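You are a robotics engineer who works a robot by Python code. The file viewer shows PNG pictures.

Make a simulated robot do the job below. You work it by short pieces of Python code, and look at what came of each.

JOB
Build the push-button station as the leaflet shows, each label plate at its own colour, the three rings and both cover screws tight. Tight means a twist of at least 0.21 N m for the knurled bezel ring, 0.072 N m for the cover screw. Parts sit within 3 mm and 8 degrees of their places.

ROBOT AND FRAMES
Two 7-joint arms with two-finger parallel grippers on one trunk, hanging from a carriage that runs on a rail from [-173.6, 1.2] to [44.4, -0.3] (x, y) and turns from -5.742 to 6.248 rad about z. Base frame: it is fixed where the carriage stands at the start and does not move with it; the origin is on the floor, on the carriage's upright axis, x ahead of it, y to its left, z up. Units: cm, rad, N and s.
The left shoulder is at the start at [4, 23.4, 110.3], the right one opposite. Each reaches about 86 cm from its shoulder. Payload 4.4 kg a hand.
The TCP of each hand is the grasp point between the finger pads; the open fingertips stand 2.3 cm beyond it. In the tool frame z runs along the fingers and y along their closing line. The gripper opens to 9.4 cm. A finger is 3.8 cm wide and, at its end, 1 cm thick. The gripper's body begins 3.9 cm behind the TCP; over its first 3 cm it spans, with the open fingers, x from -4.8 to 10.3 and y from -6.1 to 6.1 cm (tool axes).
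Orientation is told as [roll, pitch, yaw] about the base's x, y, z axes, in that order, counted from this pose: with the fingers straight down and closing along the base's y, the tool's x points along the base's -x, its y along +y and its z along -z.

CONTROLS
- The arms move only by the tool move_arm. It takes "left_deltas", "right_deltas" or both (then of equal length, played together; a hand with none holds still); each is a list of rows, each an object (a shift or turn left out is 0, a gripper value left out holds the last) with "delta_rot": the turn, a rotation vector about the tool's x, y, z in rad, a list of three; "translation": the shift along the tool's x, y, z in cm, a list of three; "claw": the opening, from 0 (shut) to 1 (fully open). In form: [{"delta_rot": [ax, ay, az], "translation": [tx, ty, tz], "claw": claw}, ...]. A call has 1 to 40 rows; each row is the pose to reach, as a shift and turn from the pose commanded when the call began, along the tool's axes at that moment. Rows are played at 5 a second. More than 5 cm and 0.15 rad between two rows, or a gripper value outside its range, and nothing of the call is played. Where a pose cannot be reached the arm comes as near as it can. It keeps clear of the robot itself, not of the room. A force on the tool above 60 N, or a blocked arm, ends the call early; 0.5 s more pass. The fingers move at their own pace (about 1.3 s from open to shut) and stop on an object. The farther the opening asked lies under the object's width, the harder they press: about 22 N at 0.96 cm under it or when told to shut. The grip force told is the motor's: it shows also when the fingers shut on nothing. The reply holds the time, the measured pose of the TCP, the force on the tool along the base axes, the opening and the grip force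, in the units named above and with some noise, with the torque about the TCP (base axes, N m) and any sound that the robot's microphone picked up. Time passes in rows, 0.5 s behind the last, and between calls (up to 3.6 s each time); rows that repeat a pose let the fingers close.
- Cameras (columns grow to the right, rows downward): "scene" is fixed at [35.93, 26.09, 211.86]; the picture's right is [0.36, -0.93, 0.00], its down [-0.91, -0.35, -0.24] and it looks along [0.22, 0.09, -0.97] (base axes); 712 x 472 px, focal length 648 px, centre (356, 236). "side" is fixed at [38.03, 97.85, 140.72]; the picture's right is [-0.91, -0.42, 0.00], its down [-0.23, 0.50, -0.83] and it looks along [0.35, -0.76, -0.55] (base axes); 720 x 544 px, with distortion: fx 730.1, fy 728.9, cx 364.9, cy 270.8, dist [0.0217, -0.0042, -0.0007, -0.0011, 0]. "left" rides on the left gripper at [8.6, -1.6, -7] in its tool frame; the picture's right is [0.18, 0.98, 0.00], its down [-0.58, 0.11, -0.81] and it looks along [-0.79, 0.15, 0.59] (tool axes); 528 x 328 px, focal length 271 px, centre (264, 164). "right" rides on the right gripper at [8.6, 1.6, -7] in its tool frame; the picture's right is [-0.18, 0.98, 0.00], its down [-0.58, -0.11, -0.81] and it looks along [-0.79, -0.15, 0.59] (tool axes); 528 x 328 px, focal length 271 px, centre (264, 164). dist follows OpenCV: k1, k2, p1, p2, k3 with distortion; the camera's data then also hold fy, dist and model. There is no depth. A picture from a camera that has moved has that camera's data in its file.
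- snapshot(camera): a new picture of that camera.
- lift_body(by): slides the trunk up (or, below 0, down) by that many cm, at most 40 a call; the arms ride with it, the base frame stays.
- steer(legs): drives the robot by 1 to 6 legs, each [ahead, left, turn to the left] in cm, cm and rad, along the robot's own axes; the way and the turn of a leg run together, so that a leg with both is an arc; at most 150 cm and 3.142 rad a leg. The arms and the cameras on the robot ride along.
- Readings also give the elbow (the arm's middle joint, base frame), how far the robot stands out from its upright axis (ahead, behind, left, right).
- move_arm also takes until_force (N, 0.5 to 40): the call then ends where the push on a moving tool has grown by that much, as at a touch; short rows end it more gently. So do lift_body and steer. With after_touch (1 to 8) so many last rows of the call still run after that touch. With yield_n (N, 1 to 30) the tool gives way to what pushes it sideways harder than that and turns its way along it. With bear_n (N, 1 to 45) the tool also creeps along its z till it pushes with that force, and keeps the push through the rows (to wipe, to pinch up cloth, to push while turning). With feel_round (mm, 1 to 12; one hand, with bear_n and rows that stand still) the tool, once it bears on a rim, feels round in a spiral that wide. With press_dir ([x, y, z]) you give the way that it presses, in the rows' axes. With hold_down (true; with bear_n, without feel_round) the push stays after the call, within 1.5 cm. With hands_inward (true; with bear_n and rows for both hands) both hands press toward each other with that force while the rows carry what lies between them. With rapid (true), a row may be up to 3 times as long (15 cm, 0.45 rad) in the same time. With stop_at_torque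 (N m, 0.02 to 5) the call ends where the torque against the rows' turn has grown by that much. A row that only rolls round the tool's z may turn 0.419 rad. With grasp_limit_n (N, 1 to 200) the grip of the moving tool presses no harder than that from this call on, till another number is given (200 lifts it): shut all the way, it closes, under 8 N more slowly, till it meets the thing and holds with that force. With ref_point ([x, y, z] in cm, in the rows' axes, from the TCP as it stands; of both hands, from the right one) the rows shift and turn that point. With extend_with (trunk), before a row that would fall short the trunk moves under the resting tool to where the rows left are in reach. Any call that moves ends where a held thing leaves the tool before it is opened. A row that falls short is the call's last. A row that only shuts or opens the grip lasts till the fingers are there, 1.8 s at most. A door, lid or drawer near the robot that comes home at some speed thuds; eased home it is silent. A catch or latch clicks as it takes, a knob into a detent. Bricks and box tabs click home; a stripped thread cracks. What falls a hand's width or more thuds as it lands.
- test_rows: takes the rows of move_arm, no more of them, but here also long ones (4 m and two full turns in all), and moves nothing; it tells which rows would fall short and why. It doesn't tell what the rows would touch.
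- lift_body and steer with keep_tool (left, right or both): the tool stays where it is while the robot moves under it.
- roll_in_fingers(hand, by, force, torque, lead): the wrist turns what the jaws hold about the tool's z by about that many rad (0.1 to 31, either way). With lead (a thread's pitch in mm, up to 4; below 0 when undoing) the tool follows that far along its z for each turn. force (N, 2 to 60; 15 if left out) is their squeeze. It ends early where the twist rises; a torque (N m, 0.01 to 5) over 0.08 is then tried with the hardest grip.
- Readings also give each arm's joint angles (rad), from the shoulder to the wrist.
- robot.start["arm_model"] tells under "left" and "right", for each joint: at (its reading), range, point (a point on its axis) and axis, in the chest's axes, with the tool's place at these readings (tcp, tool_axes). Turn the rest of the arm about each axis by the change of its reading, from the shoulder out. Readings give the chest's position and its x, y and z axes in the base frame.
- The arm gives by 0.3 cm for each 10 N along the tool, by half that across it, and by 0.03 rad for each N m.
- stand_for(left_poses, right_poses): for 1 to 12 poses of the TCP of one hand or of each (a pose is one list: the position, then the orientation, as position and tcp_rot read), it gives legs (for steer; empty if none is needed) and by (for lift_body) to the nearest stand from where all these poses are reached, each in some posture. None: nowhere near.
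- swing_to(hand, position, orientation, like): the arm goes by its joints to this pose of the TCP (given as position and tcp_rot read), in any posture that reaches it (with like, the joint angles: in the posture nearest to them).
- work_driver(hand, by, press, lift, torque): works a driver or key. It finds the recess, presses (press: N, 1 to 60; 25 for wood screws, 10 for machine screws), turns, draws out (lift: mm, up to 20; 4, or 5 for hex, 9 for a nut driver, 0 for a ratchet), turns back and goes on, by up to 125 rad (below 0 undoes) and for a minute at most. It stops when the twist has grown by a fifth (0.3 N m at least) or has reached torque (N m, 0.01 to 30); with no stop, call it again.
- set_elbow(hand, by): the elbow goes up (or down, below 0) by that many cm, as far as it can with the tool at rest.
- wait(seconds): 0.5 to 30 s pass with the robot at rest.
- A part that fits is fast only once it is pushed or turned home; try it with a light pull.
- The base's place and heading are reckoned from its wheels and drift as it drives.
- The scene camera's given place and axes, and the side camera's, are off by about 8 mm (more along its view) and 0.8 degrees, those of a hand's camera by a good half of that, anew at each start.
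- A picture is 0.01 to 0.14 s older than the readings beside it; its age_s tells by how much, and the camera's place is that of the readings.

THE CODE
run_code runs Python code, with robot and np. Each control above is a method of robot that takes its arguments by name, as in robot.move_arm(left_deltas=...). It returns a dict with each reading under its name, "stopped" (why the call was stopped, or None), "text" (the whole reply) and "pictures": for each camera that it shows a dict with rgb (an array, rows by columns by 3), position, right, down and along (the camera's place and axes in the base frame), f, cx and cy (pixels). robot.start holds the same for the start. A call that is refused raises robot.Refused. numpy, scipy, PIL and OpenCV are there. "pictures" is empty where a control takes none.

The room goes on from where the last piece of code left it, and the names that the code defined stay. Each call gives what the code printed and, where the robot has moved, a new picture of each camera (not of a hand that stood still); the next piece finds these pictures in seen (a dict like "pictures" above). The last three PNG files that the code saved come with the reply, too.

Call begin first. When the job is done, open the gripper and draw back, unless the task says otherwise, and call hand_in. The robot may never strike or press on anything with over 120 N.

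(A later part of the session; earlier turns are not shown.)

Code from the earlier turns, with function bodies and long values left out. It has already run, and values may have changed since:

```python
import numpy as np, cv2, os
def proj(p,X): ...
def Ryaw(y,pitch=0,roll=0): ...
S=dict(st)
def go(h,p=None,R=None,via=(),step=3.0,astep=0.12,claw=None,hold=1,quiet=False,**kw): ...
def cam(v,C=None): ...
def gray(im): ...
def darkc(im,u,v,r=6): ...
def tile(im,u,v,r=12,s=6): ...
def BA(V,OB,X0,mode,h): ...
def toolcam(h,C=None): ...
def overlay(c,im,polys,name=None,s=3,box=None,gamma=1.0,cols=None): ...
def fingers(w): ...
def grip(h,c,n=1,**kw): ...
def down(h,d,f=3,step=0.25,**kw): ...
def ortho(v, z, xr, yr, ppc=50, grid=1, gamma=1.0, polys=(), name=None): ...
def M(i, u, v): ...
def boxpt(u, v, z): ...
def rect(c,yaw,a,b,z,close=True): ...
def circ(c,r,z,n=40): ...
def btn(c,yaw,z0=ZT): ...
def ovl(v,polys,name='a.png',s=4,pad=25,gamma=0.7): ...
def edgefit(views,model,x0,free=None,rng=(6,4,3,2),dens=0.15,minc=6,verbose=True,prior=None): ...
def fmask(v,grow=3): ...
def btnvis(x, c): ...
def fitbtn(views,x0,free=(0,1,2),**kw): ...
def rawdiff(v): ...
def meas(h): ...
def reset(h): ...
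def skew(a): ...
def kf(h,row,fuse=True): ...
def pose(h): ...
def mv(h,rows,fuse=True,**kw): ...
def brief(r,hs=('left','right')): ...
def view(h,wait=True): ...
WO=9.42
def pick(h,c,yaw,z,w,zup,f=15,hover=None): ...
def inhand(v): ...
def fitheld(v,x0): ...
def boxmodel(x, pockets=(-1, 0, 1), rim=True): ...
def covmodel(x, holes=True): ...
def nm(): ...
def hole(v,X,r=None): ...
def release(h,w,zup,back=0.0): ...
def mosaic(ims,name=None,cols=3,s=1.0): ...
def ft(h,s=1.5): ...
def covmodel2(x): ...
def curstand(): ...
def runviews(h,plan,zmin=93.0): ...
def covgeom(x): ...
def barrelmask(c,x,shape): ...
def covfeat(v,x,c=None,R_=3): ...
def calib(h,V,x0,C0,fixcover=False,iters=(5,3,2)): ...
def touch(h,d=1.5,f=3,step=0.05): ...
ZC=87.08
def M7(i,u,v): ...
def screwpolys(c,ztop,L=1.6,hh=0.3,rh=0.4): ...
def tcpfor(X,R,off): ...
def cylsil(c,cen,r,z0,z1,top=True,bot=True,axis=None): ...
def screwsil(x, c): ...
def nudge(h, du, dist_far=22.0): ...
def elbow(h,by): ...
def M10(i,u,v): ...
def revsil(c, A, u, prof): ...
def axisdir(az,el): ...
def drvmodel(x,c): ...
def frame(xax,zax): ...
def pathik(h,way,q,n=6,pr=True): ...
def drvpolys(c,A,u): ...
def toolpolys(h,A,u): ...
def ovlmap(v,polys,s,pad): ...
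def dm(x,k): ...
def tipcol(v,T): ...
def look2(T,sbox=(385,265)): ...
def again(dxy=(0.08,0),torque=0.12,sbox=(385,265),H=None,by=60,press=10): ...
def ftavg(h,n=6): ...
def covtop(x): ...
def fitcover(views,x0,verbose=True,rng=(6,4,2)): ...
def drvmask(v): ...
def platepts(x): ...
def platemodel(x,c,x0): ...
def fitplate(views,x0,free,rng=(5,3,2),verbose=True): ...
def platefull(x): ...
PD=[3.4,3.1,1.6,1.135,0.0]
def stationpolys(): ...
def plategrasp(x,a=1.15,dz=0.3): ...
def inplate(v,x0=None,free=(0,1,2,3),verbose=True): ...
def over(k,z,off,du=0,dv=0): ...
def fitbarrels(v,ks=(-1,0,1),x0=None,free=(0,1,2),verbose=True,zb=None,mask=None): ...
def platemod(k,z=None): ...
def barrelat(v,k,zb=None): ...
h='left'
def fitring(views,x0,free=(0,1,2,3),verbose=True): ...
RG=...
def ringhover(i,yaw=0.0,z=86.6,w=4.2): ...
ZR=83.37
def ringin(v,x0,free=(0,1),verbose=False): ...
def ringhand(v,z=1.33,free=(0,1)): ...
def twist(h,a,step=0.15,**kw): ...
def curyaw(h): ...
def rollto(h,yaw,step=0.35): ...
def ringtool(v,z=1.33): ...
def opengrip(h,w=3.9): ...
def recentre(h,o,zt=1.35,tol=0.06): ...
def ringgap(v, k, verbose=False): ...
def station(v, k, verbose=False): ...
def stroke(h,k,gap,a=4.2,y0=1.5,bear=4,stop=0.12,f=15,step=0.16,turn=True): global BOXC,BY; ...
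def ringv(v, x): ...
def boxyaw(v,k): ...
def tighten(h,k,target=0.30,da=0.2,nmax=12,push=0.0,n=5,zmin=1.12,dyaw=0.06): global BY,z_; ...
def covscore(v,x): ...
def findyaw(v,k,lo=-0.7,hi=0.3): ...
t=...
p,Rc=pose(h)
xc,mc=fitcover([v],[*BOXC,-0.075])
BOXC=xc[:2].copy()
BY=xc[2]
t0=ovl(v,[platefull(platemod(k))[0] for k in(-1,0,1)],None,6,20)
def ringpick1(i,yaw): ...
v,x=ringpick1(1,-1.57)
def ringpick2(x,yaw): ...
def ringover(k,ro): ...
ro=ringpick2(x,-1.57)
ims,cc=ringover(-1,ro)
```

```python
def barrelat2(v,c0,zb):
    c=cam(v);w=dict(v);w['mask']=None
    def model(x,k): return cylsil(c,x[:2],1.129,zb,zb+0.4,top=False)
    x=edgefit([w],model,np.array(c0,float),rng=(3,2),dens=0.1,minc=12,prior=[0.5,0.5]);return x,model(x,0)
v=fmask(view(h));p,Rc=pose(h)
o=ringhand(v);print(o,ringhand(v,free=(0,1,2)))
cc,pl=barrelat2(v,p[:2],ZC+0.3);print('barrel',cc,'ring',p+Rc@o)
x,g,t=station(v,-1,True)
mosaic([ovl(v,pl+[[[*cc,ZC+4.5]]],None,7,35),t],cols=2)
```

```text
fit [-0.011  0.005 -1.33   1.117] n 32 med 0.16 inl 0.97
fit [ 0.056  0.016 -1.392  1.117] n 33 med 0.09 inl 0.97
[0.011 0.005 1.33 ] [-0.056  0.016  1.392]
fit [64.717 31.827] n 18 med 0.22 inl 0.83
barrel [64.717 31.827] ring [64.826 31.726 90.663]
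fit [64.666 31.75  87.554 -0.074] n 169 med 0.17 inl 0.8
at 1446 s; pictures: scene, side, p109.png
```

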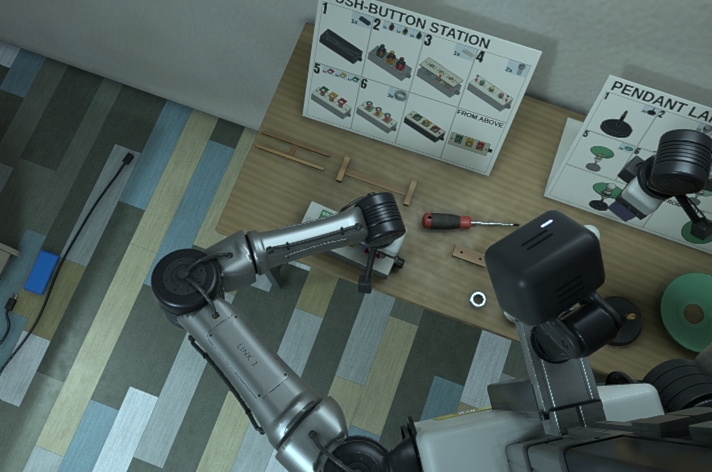

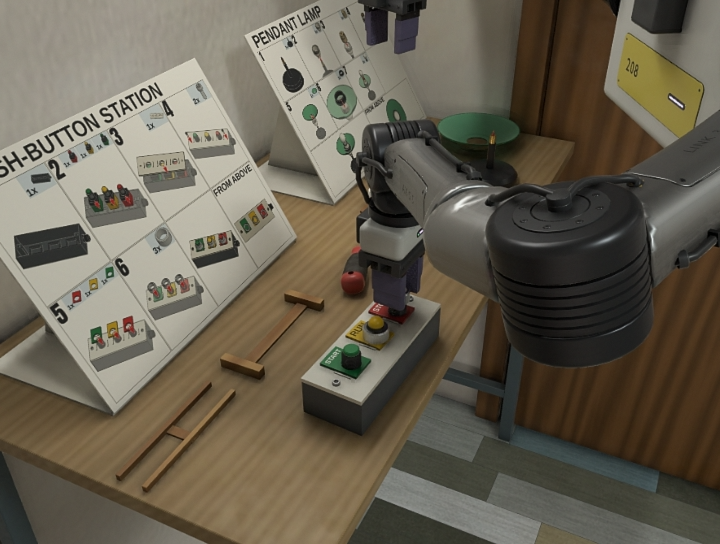

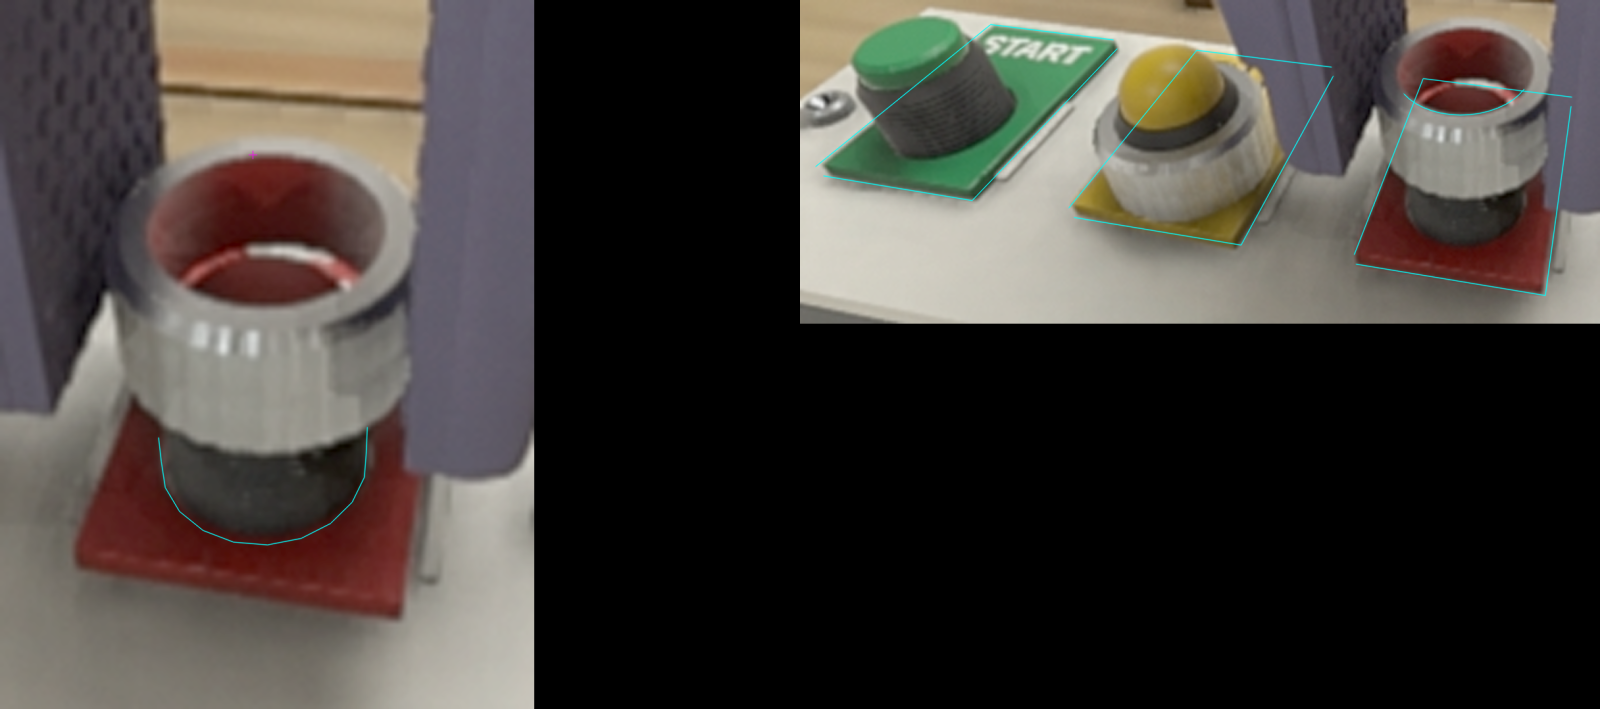

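```python
def station2(v,x0=None,verbose=True,rings=(0,),ringin_hand=True,rng=(5,3,2)):
    # box centre xy, cover height, yaw from cover edges and the plates' edges (plates may be turned a little)
    w=fmask(dict(v));c=cam(w)
    x0=np.array([*BOXC,ZC,BY,0,0,0]) if x0 is None else np.r_[x0[:4],0,0,0]
    m=np.zeros(w['mask'].shape,np.uint8);e=np.array([-np.sin(x0[3]),np.cos(x0[3])])
    for kk in(-1,0,1):
        cc=x0[:2]+5.6*kk*e;pts=np.array(circ(cc,1.65 if kk in rings else 1.25,x0[2]+0.3,16)+circ(cc,1.6 if kk in rings else 1.1,x0[2]+2.6,16))
        cv2.fillConvexPoly(m,cv2.convexHull(np.round(proj(c,pts)).astype(np.int32)),1)
    if ringin_hand:
        pts=np.array([w['tp']+w['tR']@np.array([1.65*np.cos(t),1.65*np.sin(t),z]) for t in np.linspace(0,6.28,16) for z in(1.2,2.8)])
        cv2.fillConvexPoly(m,cv2.convexHull(np.round(proj(c,pts)).astype(np.int32)),1)
    w['mask']=w['mask']|(m>0)
    def model(x,_):
        out=[];e=np.array([-np.sin(x[3]),np.cos(x[3])]);e0=np.array([-np.sin(x0[3]),np.cos(x0[3])])
        for kk in(-1,0,1):
            xp=np.array([*(x[:2]+5.6*kk*e),x[2]+0.28,x[3]+x[5+kk],0,0,*PD[:4],0.28]);xp0=xp.copy();xp0[:2]=x0[:2]+5.6*kk*e0;xp0[2:4]=x0[2]+0.28,x0[3]
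            out+=platemodel(xp,c,xp0)[:4]
        Rr=np.array(rect(x[:2],x[3],7.66,20.08,x[2]));R0_=np.array(rect(x0[:2],x0[3],7.66,20.08,x0[2]))
        for i in range(4):
            mid=(R0_[i]+R0_[i+1])/2;n3=mid[:2]-x0[:2];n3/=np.linalg.norm(n3)
            dz=np.array([0,0,0.5]) if n3@(c['position'][:2]-mid[:2])>0.3 else np.zeros(3)
            a,b=Rr[i]-dz,Rr[i+1]-dz;a0,b0=R0_[i]-dz,R0_[i+1]-dz
            ts=np.linspace(0,1,41);dep=((a0+ts[:,None]*(b0-a0))-c['position'])@c['along'];ok=ts[dep>3]
            if len(ok)>3: out.append([a+ok[0]*(b-a),a+ok[-1]*(b-a)])
        return out
    x=edgefit([w],model,x0,rng=rng,dens=0.15,minc=15,verbose=verbose,prior=[.05,.05,.05,.05,5,5,5])
    return x,overlay(c,w['rgb'],model(x,0),None,2.5,[0,0,528,230],0.7)[::-1,::-1].copy()
def barrelof(x,k): return x[:2]+5.6*k*np.array([-np.sin(x[3]),np.cos(x[3])])
x,t=station2(v);print('barrel',barrelof(x,-1),'ring',p+Rc@o)
mosaic([t],cols=1)
```

```text
fit [65.125 37.374 87.171 -0.075 -0.01  -0.042 -0.003] n 330 med 0.23 inl 0.9
barrel [64.703 31.79 ] ring [64.826 31.726 90.663]
at 1446 s; pictures: p110.png
```

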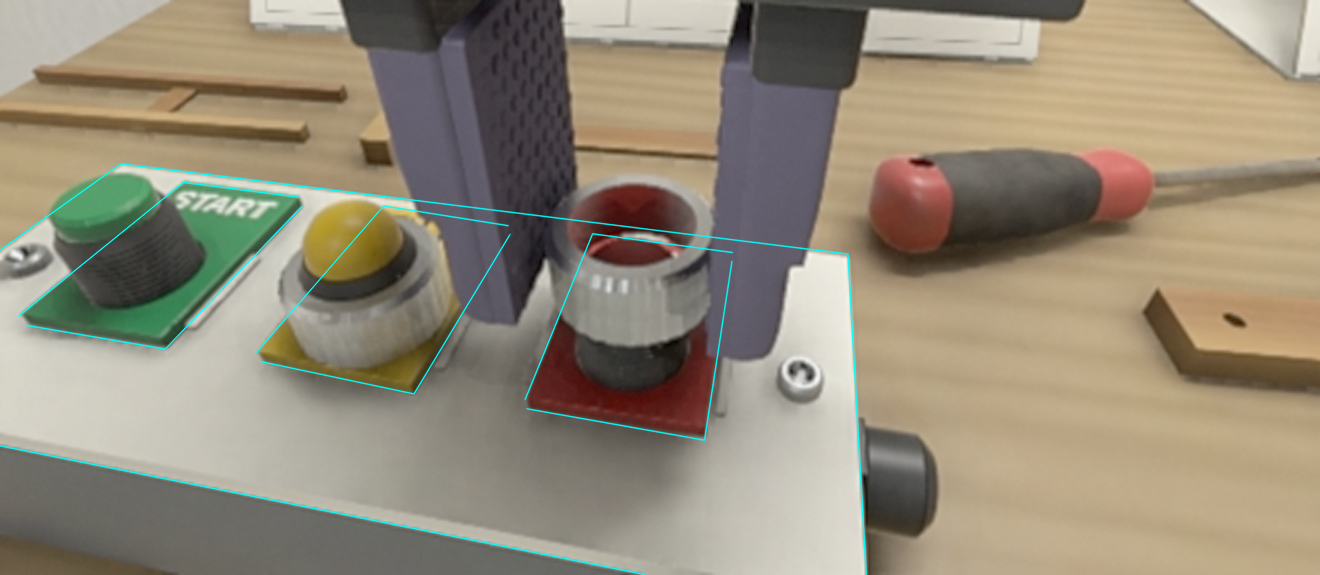

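```python
p,Rc=pose(h)
q=p+[-0.11,0.04,0]
go(h,q,Rc,via=[(q+[0,0,0.6],Rc),(q+[0,0,0.6],Rc)],step=0.3,quiet=True)
v=fmask(view(h));x,t=station2(v,x);p,Rc=pose(h);print('barrel',barrelof(x,-1),'ring',p+Rc@o)
t0=ovl(v,[[[*p[:2],ZC]],[[*p[:2],ZC+4.5]]],None,7,35)
ims=[t0]
if np.linalg.norm(barrelof(x,-1)-(p+Rc@o)[:2])<0.08:
    r=go(h,[p[0],p[1],90.2],Rc,step=0.12,until_force=2.5,hold=0)
    v=fmask(view(h));x,t=station2(v,x);p,Rc=pose(h);print('ring bottom over cover',p[2]-2.7-x[2],ftavg(h,2),ringhand(v))
    ims.append(ovl(v,[[[*p[:2],ZC]],[[*p[:2],ZC+3]]],None,7,45))
mosaic(ims,cols=2)
```

```text
fit [65.125 37.366 87.202 -0.076 -0.001 -0.036 -0.003] n 324 med 0.19 inl 0.91
barrel [64.702 31.782] ring [64.716 31.766 90.663]
t=1451.4 stopped=stopped in row 12 (left hand): the force on the tool changed by as muc
 left: p=[64.71, 31.76, 90.73] est=[64.73 31.76 90.73] rot=[-0.002, -0.003, -0.072] F=[-0.4, 0.0, 0.3] mean=None T=[0.01, 0.01, -0.01] w=3.02 g=13.8
  * stopped in row 12 (left hand): the force on the tool changed by as much as was asked; the commanded pose now lies on the row's line, as far along as the tool got
fit [65.109 37.365 87.13  -0.076 -0.015 -0.033 -0.003] n 294 med 0.14 inl 0.88
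fit [-0.007  0.008 -1.33   1.117] n 34 med 0.09 inl 1.0
ring bottom over cover 0.8998159125162886 (array([0.19, 0.12, 0.03]), array([ 0.005,  0.01 , -0.005])) [0.007 0.008 1.33 ]
at 1453 s; pictures: scene, left, side, p111.png
```

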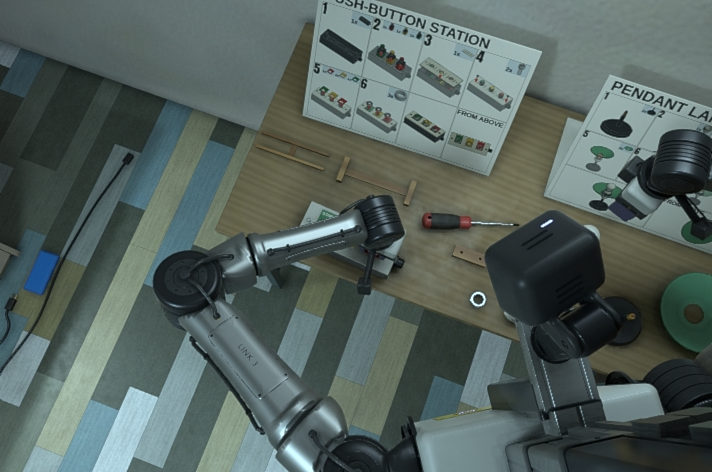

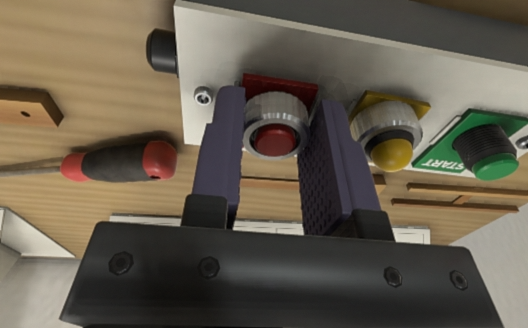

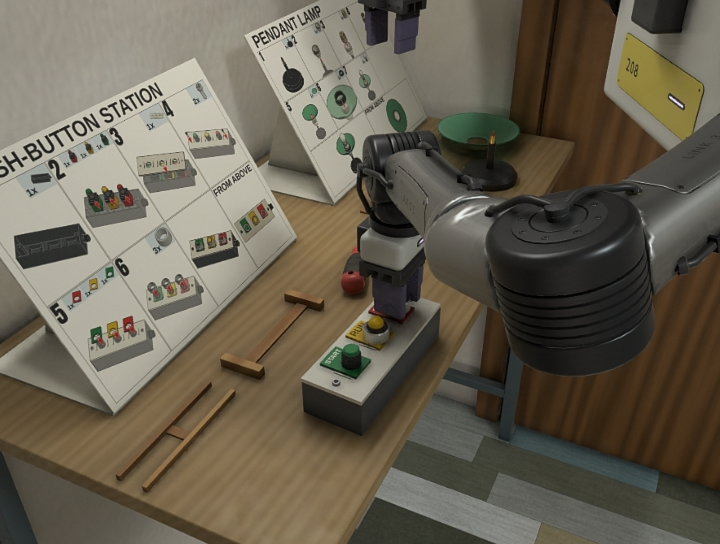

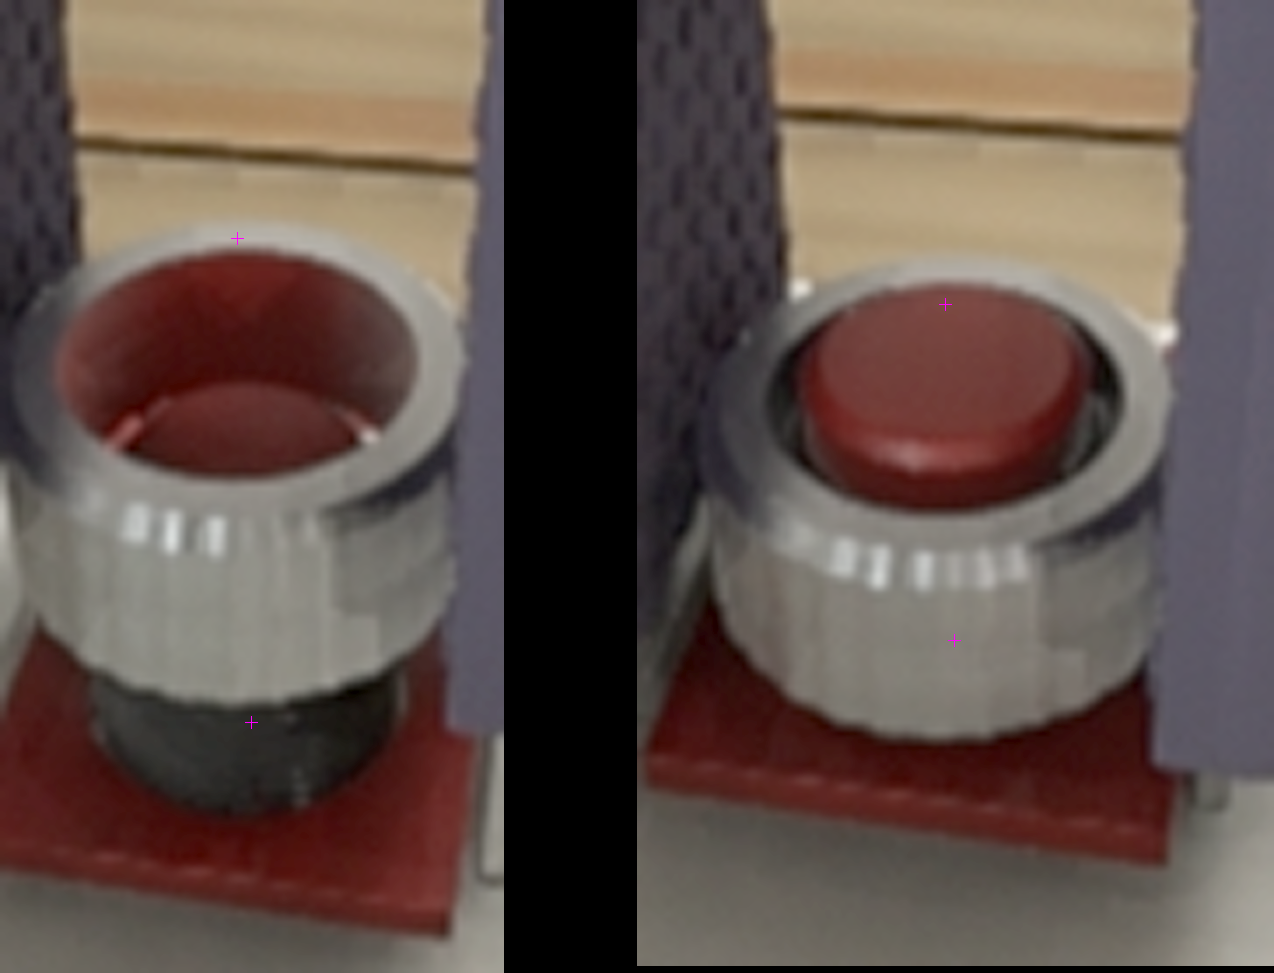

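```python
XS=x.copy();RINGS=[0,-1];TURN={-1:0.0}
def look(h,k,ringin_hand=False):
    global XS,BY,BOXC
    v=fmask(view(h))
    y=findyaw(v,k,XS[3]-0.35,XS[3]+0.2)
    c=(v['tp']+v['tR']@np.array([0,0,1.5]))[:2]
    y0=y if abs(y-XS[3])>0.03 else XS[3]
    x0=np.array([*(c-5.6*k*np.array([-np.sin(y0),np.cos(y0)])),ZC,y0])
    x,t=station2(v,x0,verbose=False,rings=RINGS,ringin_hand=ringin_hand)
    XS=x;BY=x[3];BOXC=x[:2].copy();return v,x,t
def regrip(h,k,gap,y0,f=18,zoff=0.0):
    opengrip(h);reset(h);rollto(h,y0)
    for it in range(2):
        v,x,t=look(h,k);p,Rc=pose(h)
        o=Rc.T@(np.array([*barrelof(x,k),x[2]+0.29+max(gap,0)+1.37+zoff])-p)
        if np.abs(o[:2]).max()>0.35 or not 0.8<o[2]<1.8: mosaic([t],cols=1);raise Exception('odd %s'%o)
        print(' off',o.round(2),end='')
        if it==0: recentre(h,o)
    mv(h,[{'claw':0}]*2,grasp_limit_n=f)
    return t
def run(h,k,a,bear=3.5,stop=0.12,step=0.16):
    ya=curyaw(h);by0=BY
    r=twist(h,a,step=step,bear_n=bear,stop_at_torque=stop)
    reset(h);yb=curyaw(h);F,T=ftavg(h,3)
    v,x,t=look(h,k);TURN[k]+=ya-yb+(BY-by0)
    print('turned',round(ya-yb,2),'total',round(TURN[k],2),'box',x.round(3),'hand over cover',round(pose(h)[0][2]-x[2],2),'ring z',round(ringv(v,1.35),2),'T',T[2].round(3),'F',F[2].round(1),'elbow',S[h+'_elbow'][2])
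    if abs(BY-by0)>0.05 or r['stopped']: mosaic([t],cols=1);raise Exception('check')
    return t
gapof=lambda k:0.6-TURN[k]*0.15/6.283
ts=[run(h,-1,2.6)]
for i in range(2):
    regrip(h,-1,gapof(-1),1.45);ts.append(run(h,-1,4.2))
mosaic([ts[0],ts[-1]],cols=1)
```

```text
t=1456.8 stopped=no
 left: p=[64.69, 31.71, 90.59] est=[64.69 31.71 90.59] rot=[0.0, -0.001, -2.677] F=[-0.7, 0.2, 2.9] mean=None T=[-0.02, 0.0, 0.04] w=3.02 g=13.8
turned 2.6 total 2.6 box [65.104 37.268 86.944 -0.073  0.012 -0.032  0.   ] hand over cover 3.65 ring z 1.34 T 0.05 F 3.5 elbow 116.24
 off [0.02 0.03 1.17] off [0.02 0.03 1.38]t=1471.2 stopped=no
 left: p=[64.66, 31.79, 90.6] est=[64.66 31.79 90.6 ] rot=[0.001, -0.003, -2.744] F=[-0.4, -0.8, 2.6] mean=None T=[-0.01, -0.03, 0.02] w=2.98 g=17.2
turned 4.2 total 6.81 box [65.067 37.341 87.001 -0.074  0.009 -0.034 -0.063] hand over cover 3.6 ring z 1.39 T 0.003 F 3.2 elbow 114.73
 off [0.03 0.02 1.34] off [0.02 0.02 1.36]t=1484.9 stopped=no
 left: p=[64.59, 31.57, 90.31] est=[64.59 31.57 90.31] rot=[0.0, 0.001, -2.751] F=[-1.3, 0.0, 3.4] mean=None T=[0.0, 0.0, 0.01] w=2.99 g=16.5
turned 4.2 total 11.0 box [65.023 37.119 86.905 -0.073  0.017 -0.016 -0.07 ] hand over cover 3.41 ring z 1.35 T 0.013 F 3.2 elbow 113.08
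at 1487 s; pictures: scene, left, side, p112.png
```

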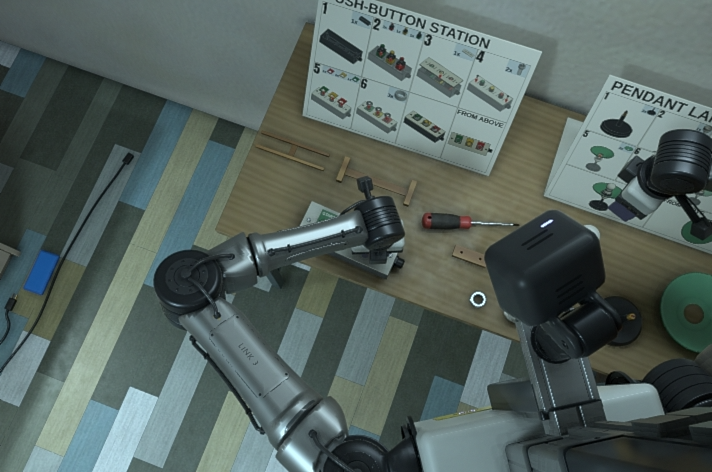

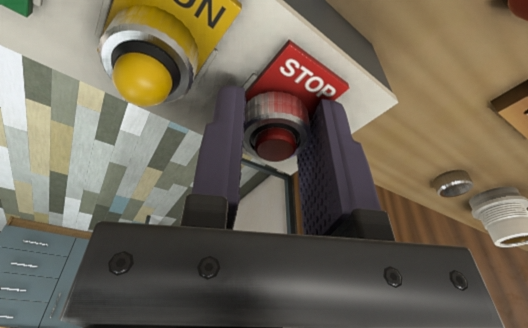

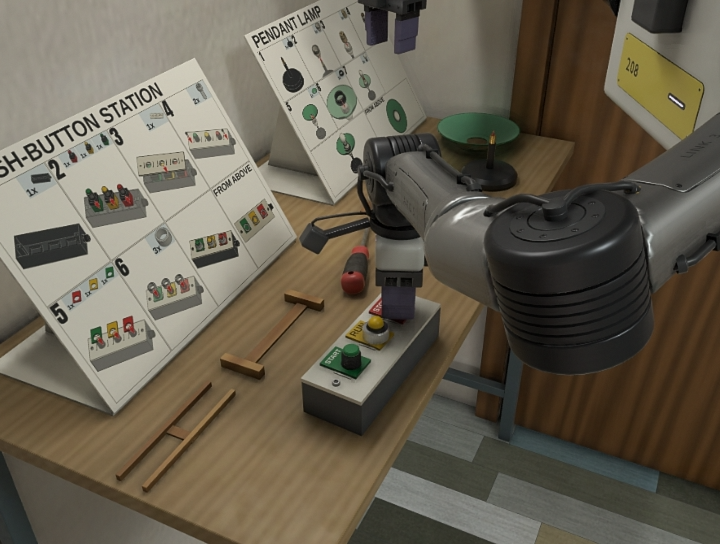

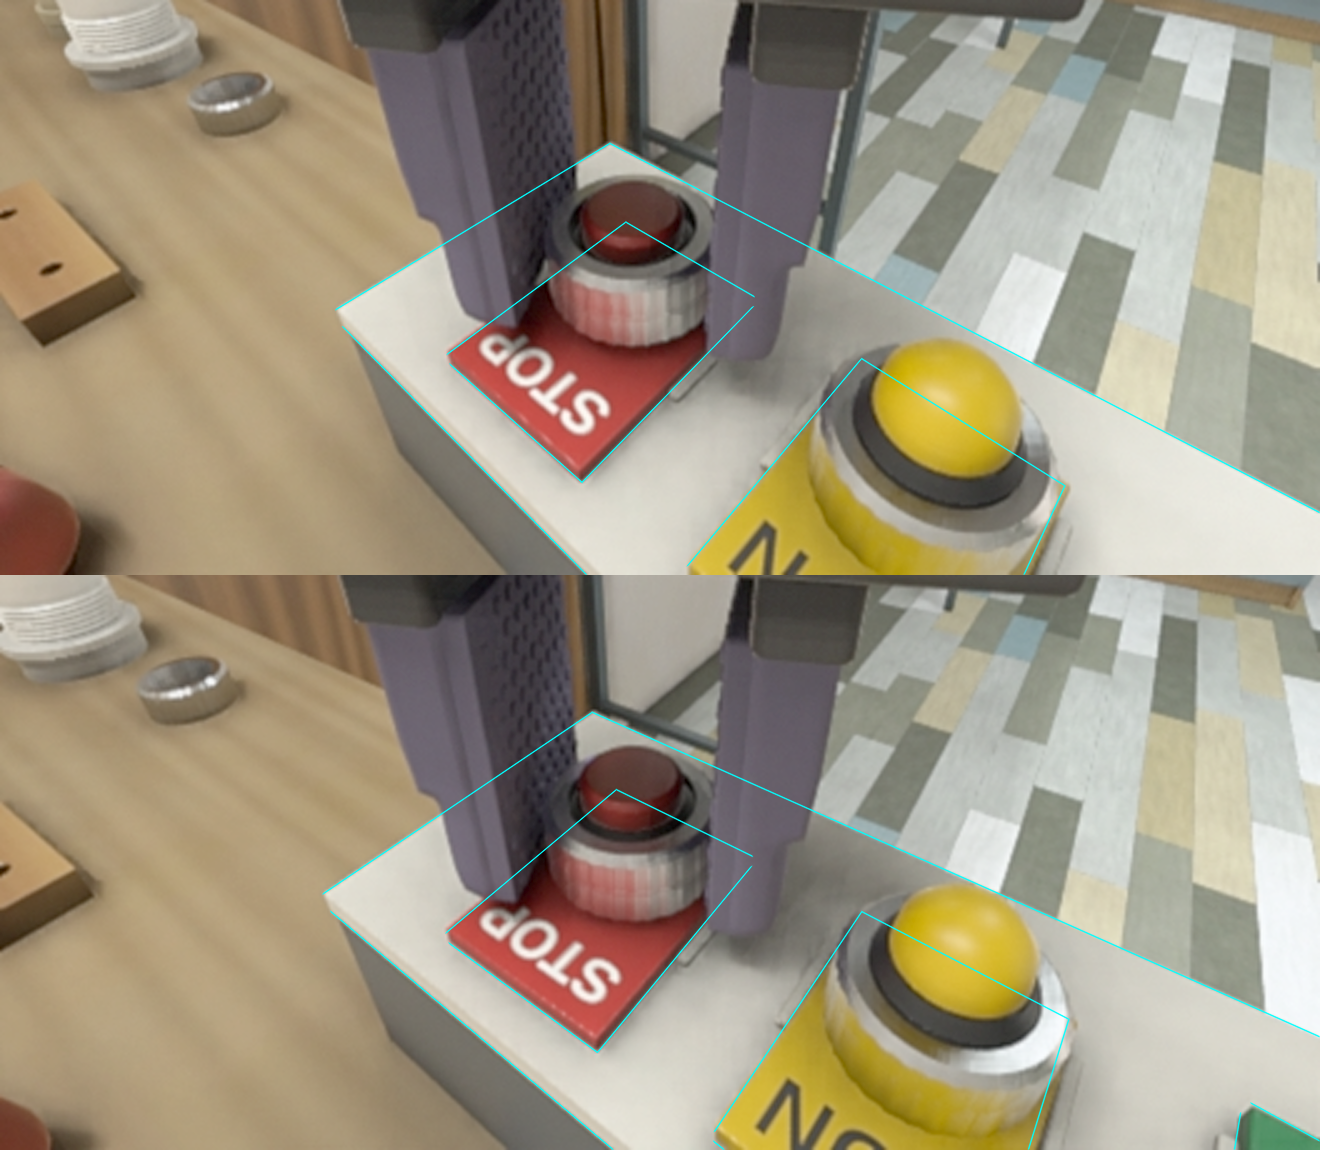

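```python
ts=[]
for a in (4.2,4.2,2.6):
    regrip(h,-1,gapof(-1),1.45 if a>3 else -0.1);ts.append(run(h,-1,a))
mosaic([ts[0],ts[-1]],cols=1)
```

```text
off [ 0.02 -0.    1.16] off [ 0.03 -0.    1.34]t=1499.8 stopped=no
 left: p=[64.59, 31.65, 90.27] est=[64.59 31.65 90.27] rot=[0.0, 0.0, -2.745] F=[-0.2, -1.2, 3.9] mean=None T=[-0.01, -0.01, 0.04] w=3.02 g=16.7
turned 4.2 total 15.2 box [65.045 37.246 86.943 -0.074  0.004 -0.033 -0.055] hand over cover 3.33 ring z 1.38 T 0.033 F 3.5 elbow 111.97
 off [ 0.02 -0.01  1.27] off [ 0.03 -0.01  1.27]t=1513.6 stopped=no
 left: p=[64.68, 31.74, 90.21] est=[64.68 31.74 90.21] rot=[0.003, -0.004, -2.756] F=[-2.1, -0.9, 3.7] mean=None T=[0.0, 0.08, 0.04] w=3.0 g=16.8
turned 4.21 total 19.41 box [65.144 37.341 87.101 -0.079  0.    -0.017  0.006] hand over cover 3.11 ring z 1.27 T 0.027 F 3.8 elbow 110.55
 off [0.   0.02 1.12] off [-0.01  0.02  1.39]t=1526.0 stopped=no
 left: p=[64.74, 31.78, 90.23] est=[64.74 31.78 90.23] rot=[0.001, -0.001, -2.694] F=[-1.7, -0.6, 3.3] mean=None T=[0.02, -0.03, 0.03] w=2.97 g=16.6
turned 2.6 total 22.01 box [65.166 37.342 87.013 -0.073  0.014 -0.018  0.   ] hand over cover 3.22 ring z 1.39 T 0.033 F 3.3 elbow 109.62
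at 1528 s; pictures: scene, left, side, p113.png
```

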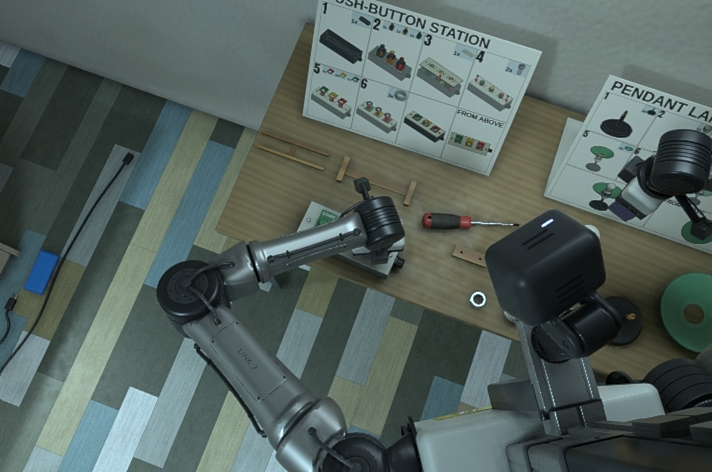

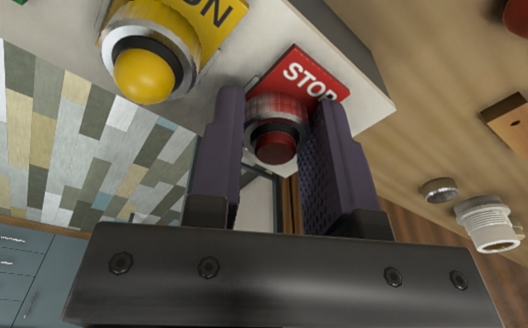

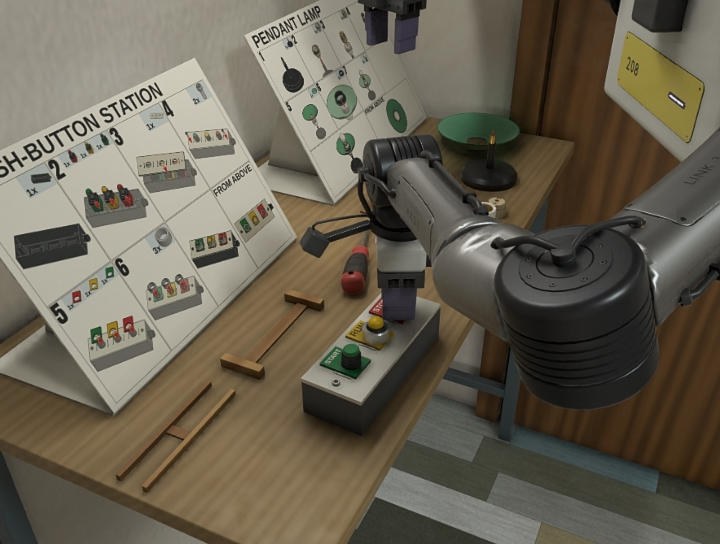

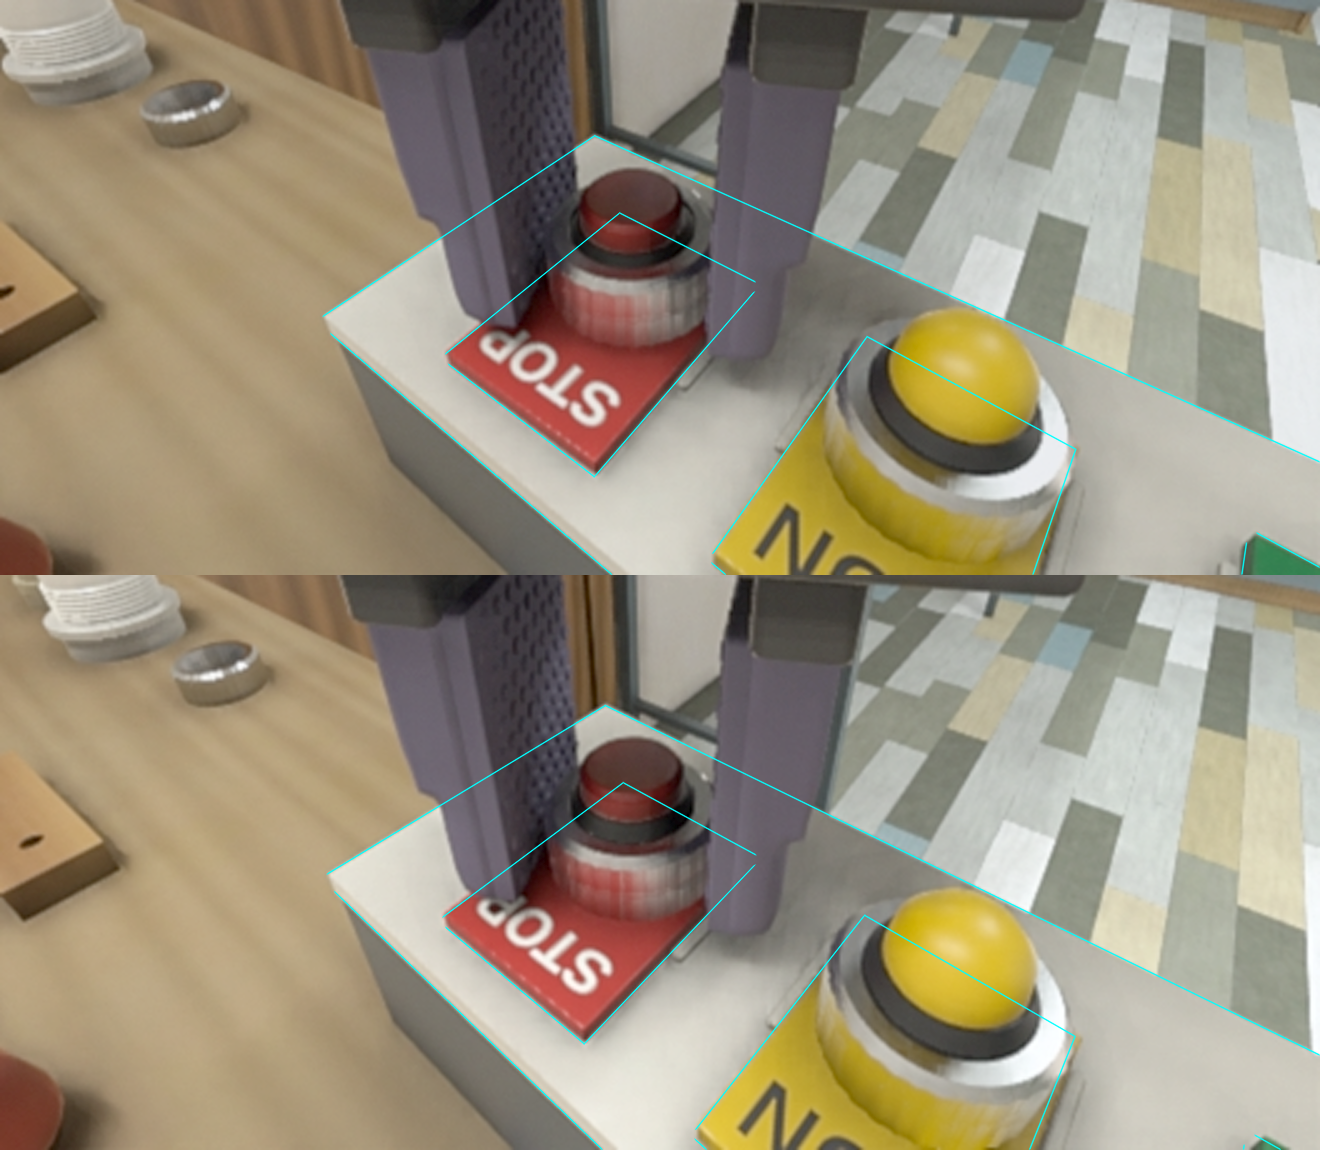

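```python
regrip(h,-1,gapof(-1),-0.1);print()
for i in range(5):
    t=run(h,-1,0.5,step=0.1)
    F,T=ftavg(h,5);print('   T',T[2])
    if T[2]>0.052: break
mosaic([t],cols=1)
```

```text
off [-0.02  0.    1.27] off [-0.02  0.    1.28]
t=1534.6 stopped=no
 left: p=[64.8, 31.81, 90.15] est=[64.8  31.81 90.15] rot=[-0.001, 0.0, -0.595] F=[-0.9, -1.1, 3.7] mean=None T=[-0.02, 0.03, 0.04] w=3.01 g=16.8
turned 0.5 total 22.51 box [65.238 37.406 87.121 -0.074  0.01  -0.036 -0.007] hand over cover 3.03 ring z 1.25 T 0.03 F 2.8 elbow 104.54
   T 0.038
t=1540.7 stopped=no
 left: p=[64.79, 31.8, 90.14] est=[64.79 31.8  90.14] rot=[0.0, -0.002, -1.098] F=[-1.0, -0.3, 3.2] mean=None T=[0.0, 0.01, 0.05] w=3.01 g=16.5
turned 0.5 total 23.01 box [65.251 37.32  87.052 -0.073 -0.013 -0.015  0.   ] hand over cover 3.09 ring z 1.52 T 0.04 F 3.1 elbow 105.75
   T 0.05600000000000001
at 1545 s; pictures: scene, left, side, p114.png
```

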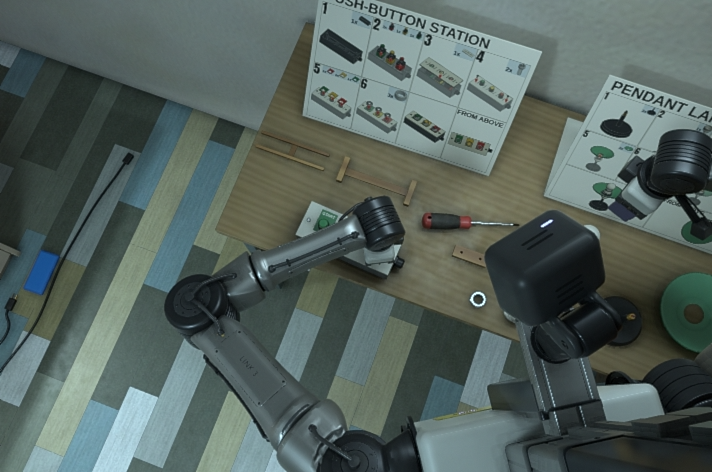

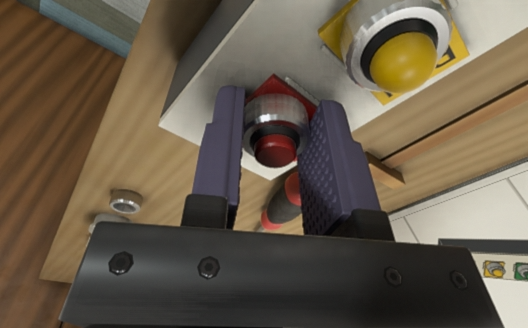

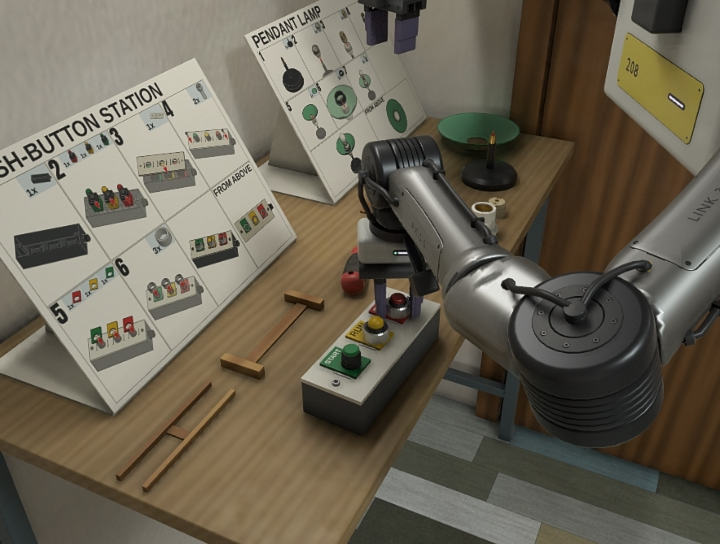

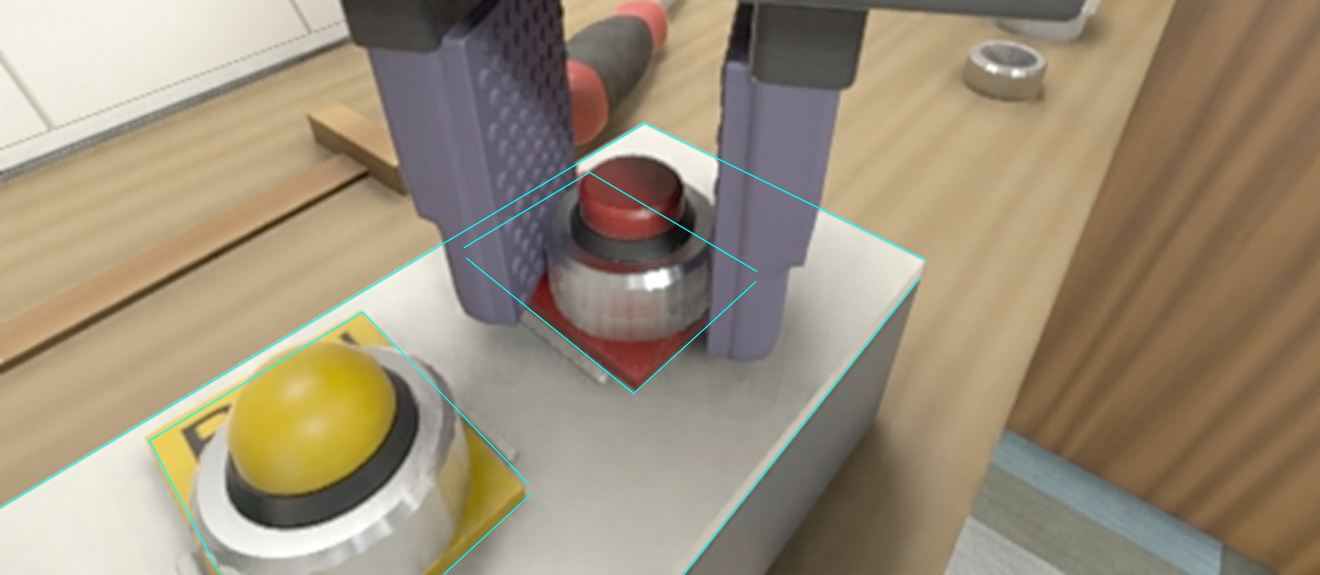

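```python
opengrip(h,4.0);reset(h)
p,Rc=pose(h);go(h,p+[0,0,4.8],Rc,step=1.0,quiet=True)
elbow(h,10);reset(h)
v,x=ringpick1(2,-1.57)
mosaic([ovl(v,[circ(x[:2],x[3],x[2],36)]+cylsil(cam(v),x[:2],1.5,82.0,x[2]-0.15,top=False),None,5,60)],cols=1)
print(S['left_elbow'],S['left_joint angles'])
```

```text
None [42.89, 55.2, 115.44] [1.443, 0.649, -1.679, 2.1, 1.389, -1.461, -0.187] [ 0.028 -0.084  0.028]
fit [62.892  8.836 83.37   1.117] n 29 med 0.18 inl 1.0
ring in tool [-0.206 -0.108  3.624]
[57.81, 40.54, 110.39] [1.361, 0.065, -1.894, 2.044, 1.232, -1.377, -0.072]
at 1554 s; pictures: scene, left, side, p115.png
```

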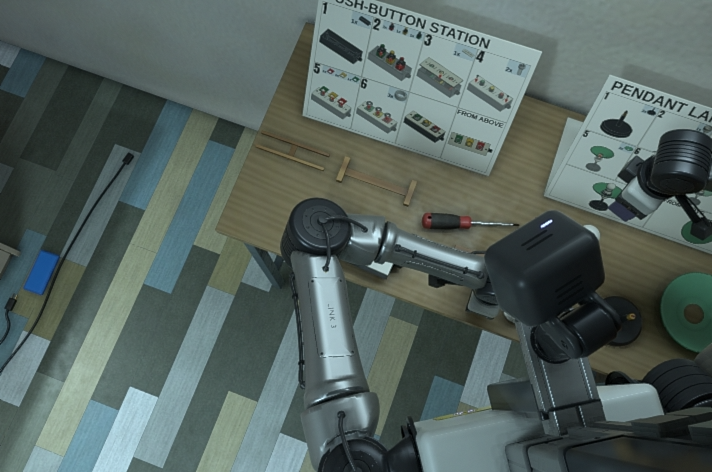

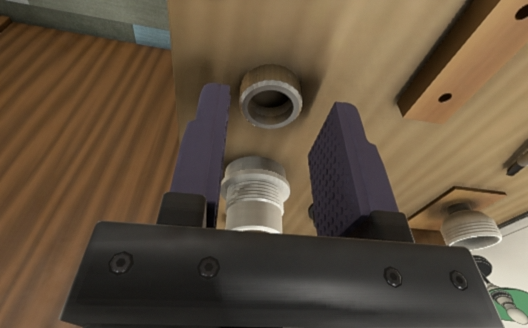

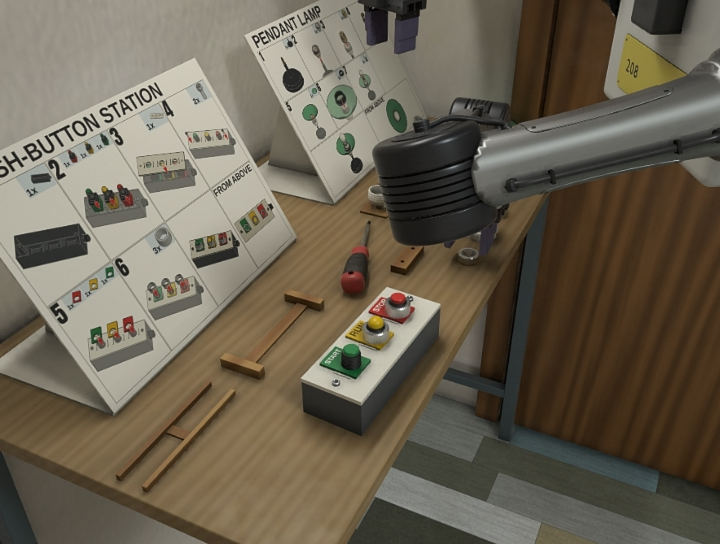

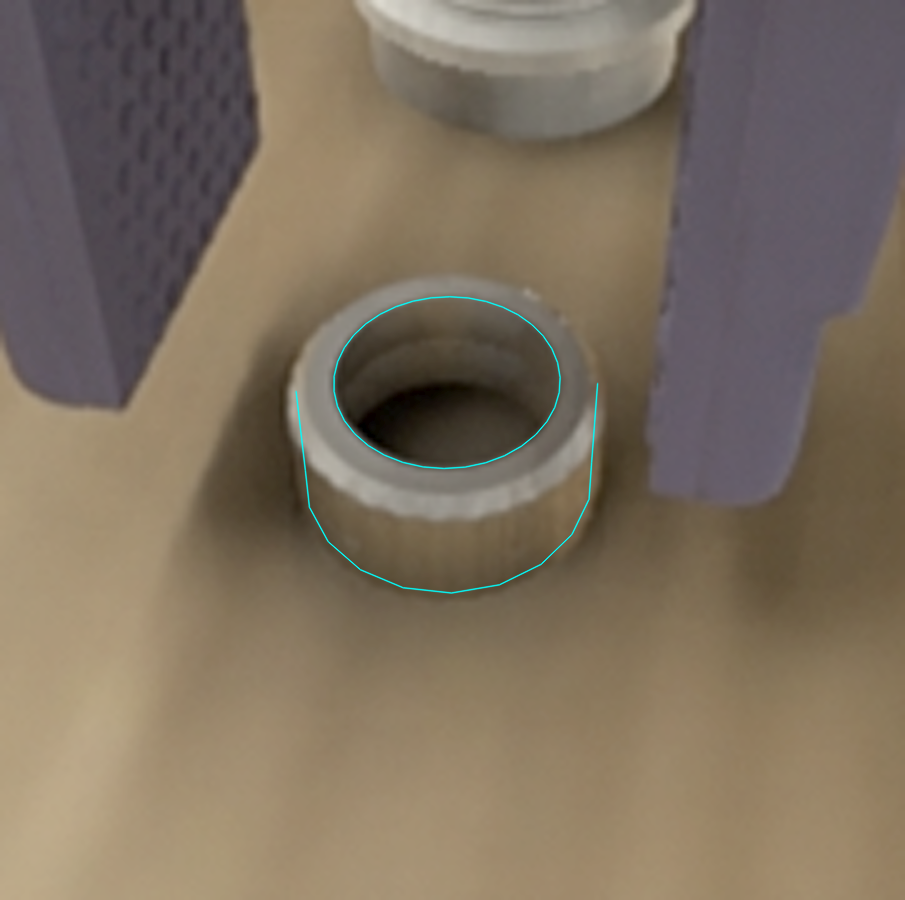

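```python
ro=ringpick2(x,-1.57)
k=1;R=Ryaw(BY);p,Rc=pose(h)
ro=np.array([np.clip(ro[0],-.06,.06),0,2.7])
T=tcpfor(boxpt(0,5.6*k,ZC+2.5+0.6),R,ro)
go(h,[T[0],T[1],96],R,via=[([p[0],p[1],96],Rc)],step=2.5,quiet=True)
go(h,T,R,step=1.0,quiet=True)
v,x,t=look(h,k,True);o=ringhand(v);ro=np.array([o[0],o[1],2.7]);p,Rc=pose(h);print(x,'barrel',barrelof(x,k),'ring',p+Rc@ro)
T=tcpfor([*barrelof(x,k),x[2]+2.0+0.25],R,ro)
assert np.linalg.norm(T[:2]-p[:2])<0.4
go(h,T,R,step=0.3,until_force=2)
v,x,t=look(h,k,True);p,Rc=pose(h);print(x,'barrel',barrelof(x,k),'ring',p+Rc@ro)
mosaic([t,ovl(v,[[[*p[:2],ZC]],[[*p[:2],ZC+4.5]]],None,7,35)],cols=2)
```

```text
t=1555.2 stopped=no
 left: p=[63.01, 8.82, 84.63] est=[62.93  8.83 84.66] rot=[-0.007, 0.002, -1.567] F=[-0.1, 0.9, -1.2] mean=None T=[0.03, -0.02, 0.0] w=4.21 g=0.1
ring in tool [ 0.069 -0.009  1.295]
ring in tool [-0.015 -0.008  1.295]
t=1558.5 stopped=no
 left: p=[62.86, 9.01, 84.68] est=[62.92  8.9  84.66] rot=[-0.007, 0.002, -1.567] F=[1.2, -0.5, 0.9] mean=[0.03, -0.2, -0.11] T=[-0.02, 0.01, -0.02] w=3.01 g=14.4
fit [ 0.063  0.069 -1.33   1.117] n 15 med 0.13 inl 1.0
fit [-0.16  -0.015 -1.141  1.117] n 16 med 0.04 inl 1.0
[-0.063  0.069  1.33 ] [ 0.16  -0.015  1.141]
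fit [ 0.07   0.059 -1.33   1.117] n 26 med 0.26 inl 0.69
[65.14  37.342 87.117 -0.078  0.004 -0.014  0.   ] barrel [65.579 42.924] ring [65.638 42.993 90.164]
t=1566.9 stopped=no
 left: p=[65.47, 42.9, 91.98] est=[65.49 42.88 92.04] rot=[-0.001, 0.002, -0.07] F=[0.4, 0.1, -1.1] mean=None T=[0.01, 0.01, 0.05] w=3.01 g=14.2
[65.166 37.319 87.128 -0.078  0.004 -0.01  -0.003] barrel [65.602 42.902] ring [65.568 42.932 89.341]
at 1567 s; pictures: scene, left, side, p116.png
```

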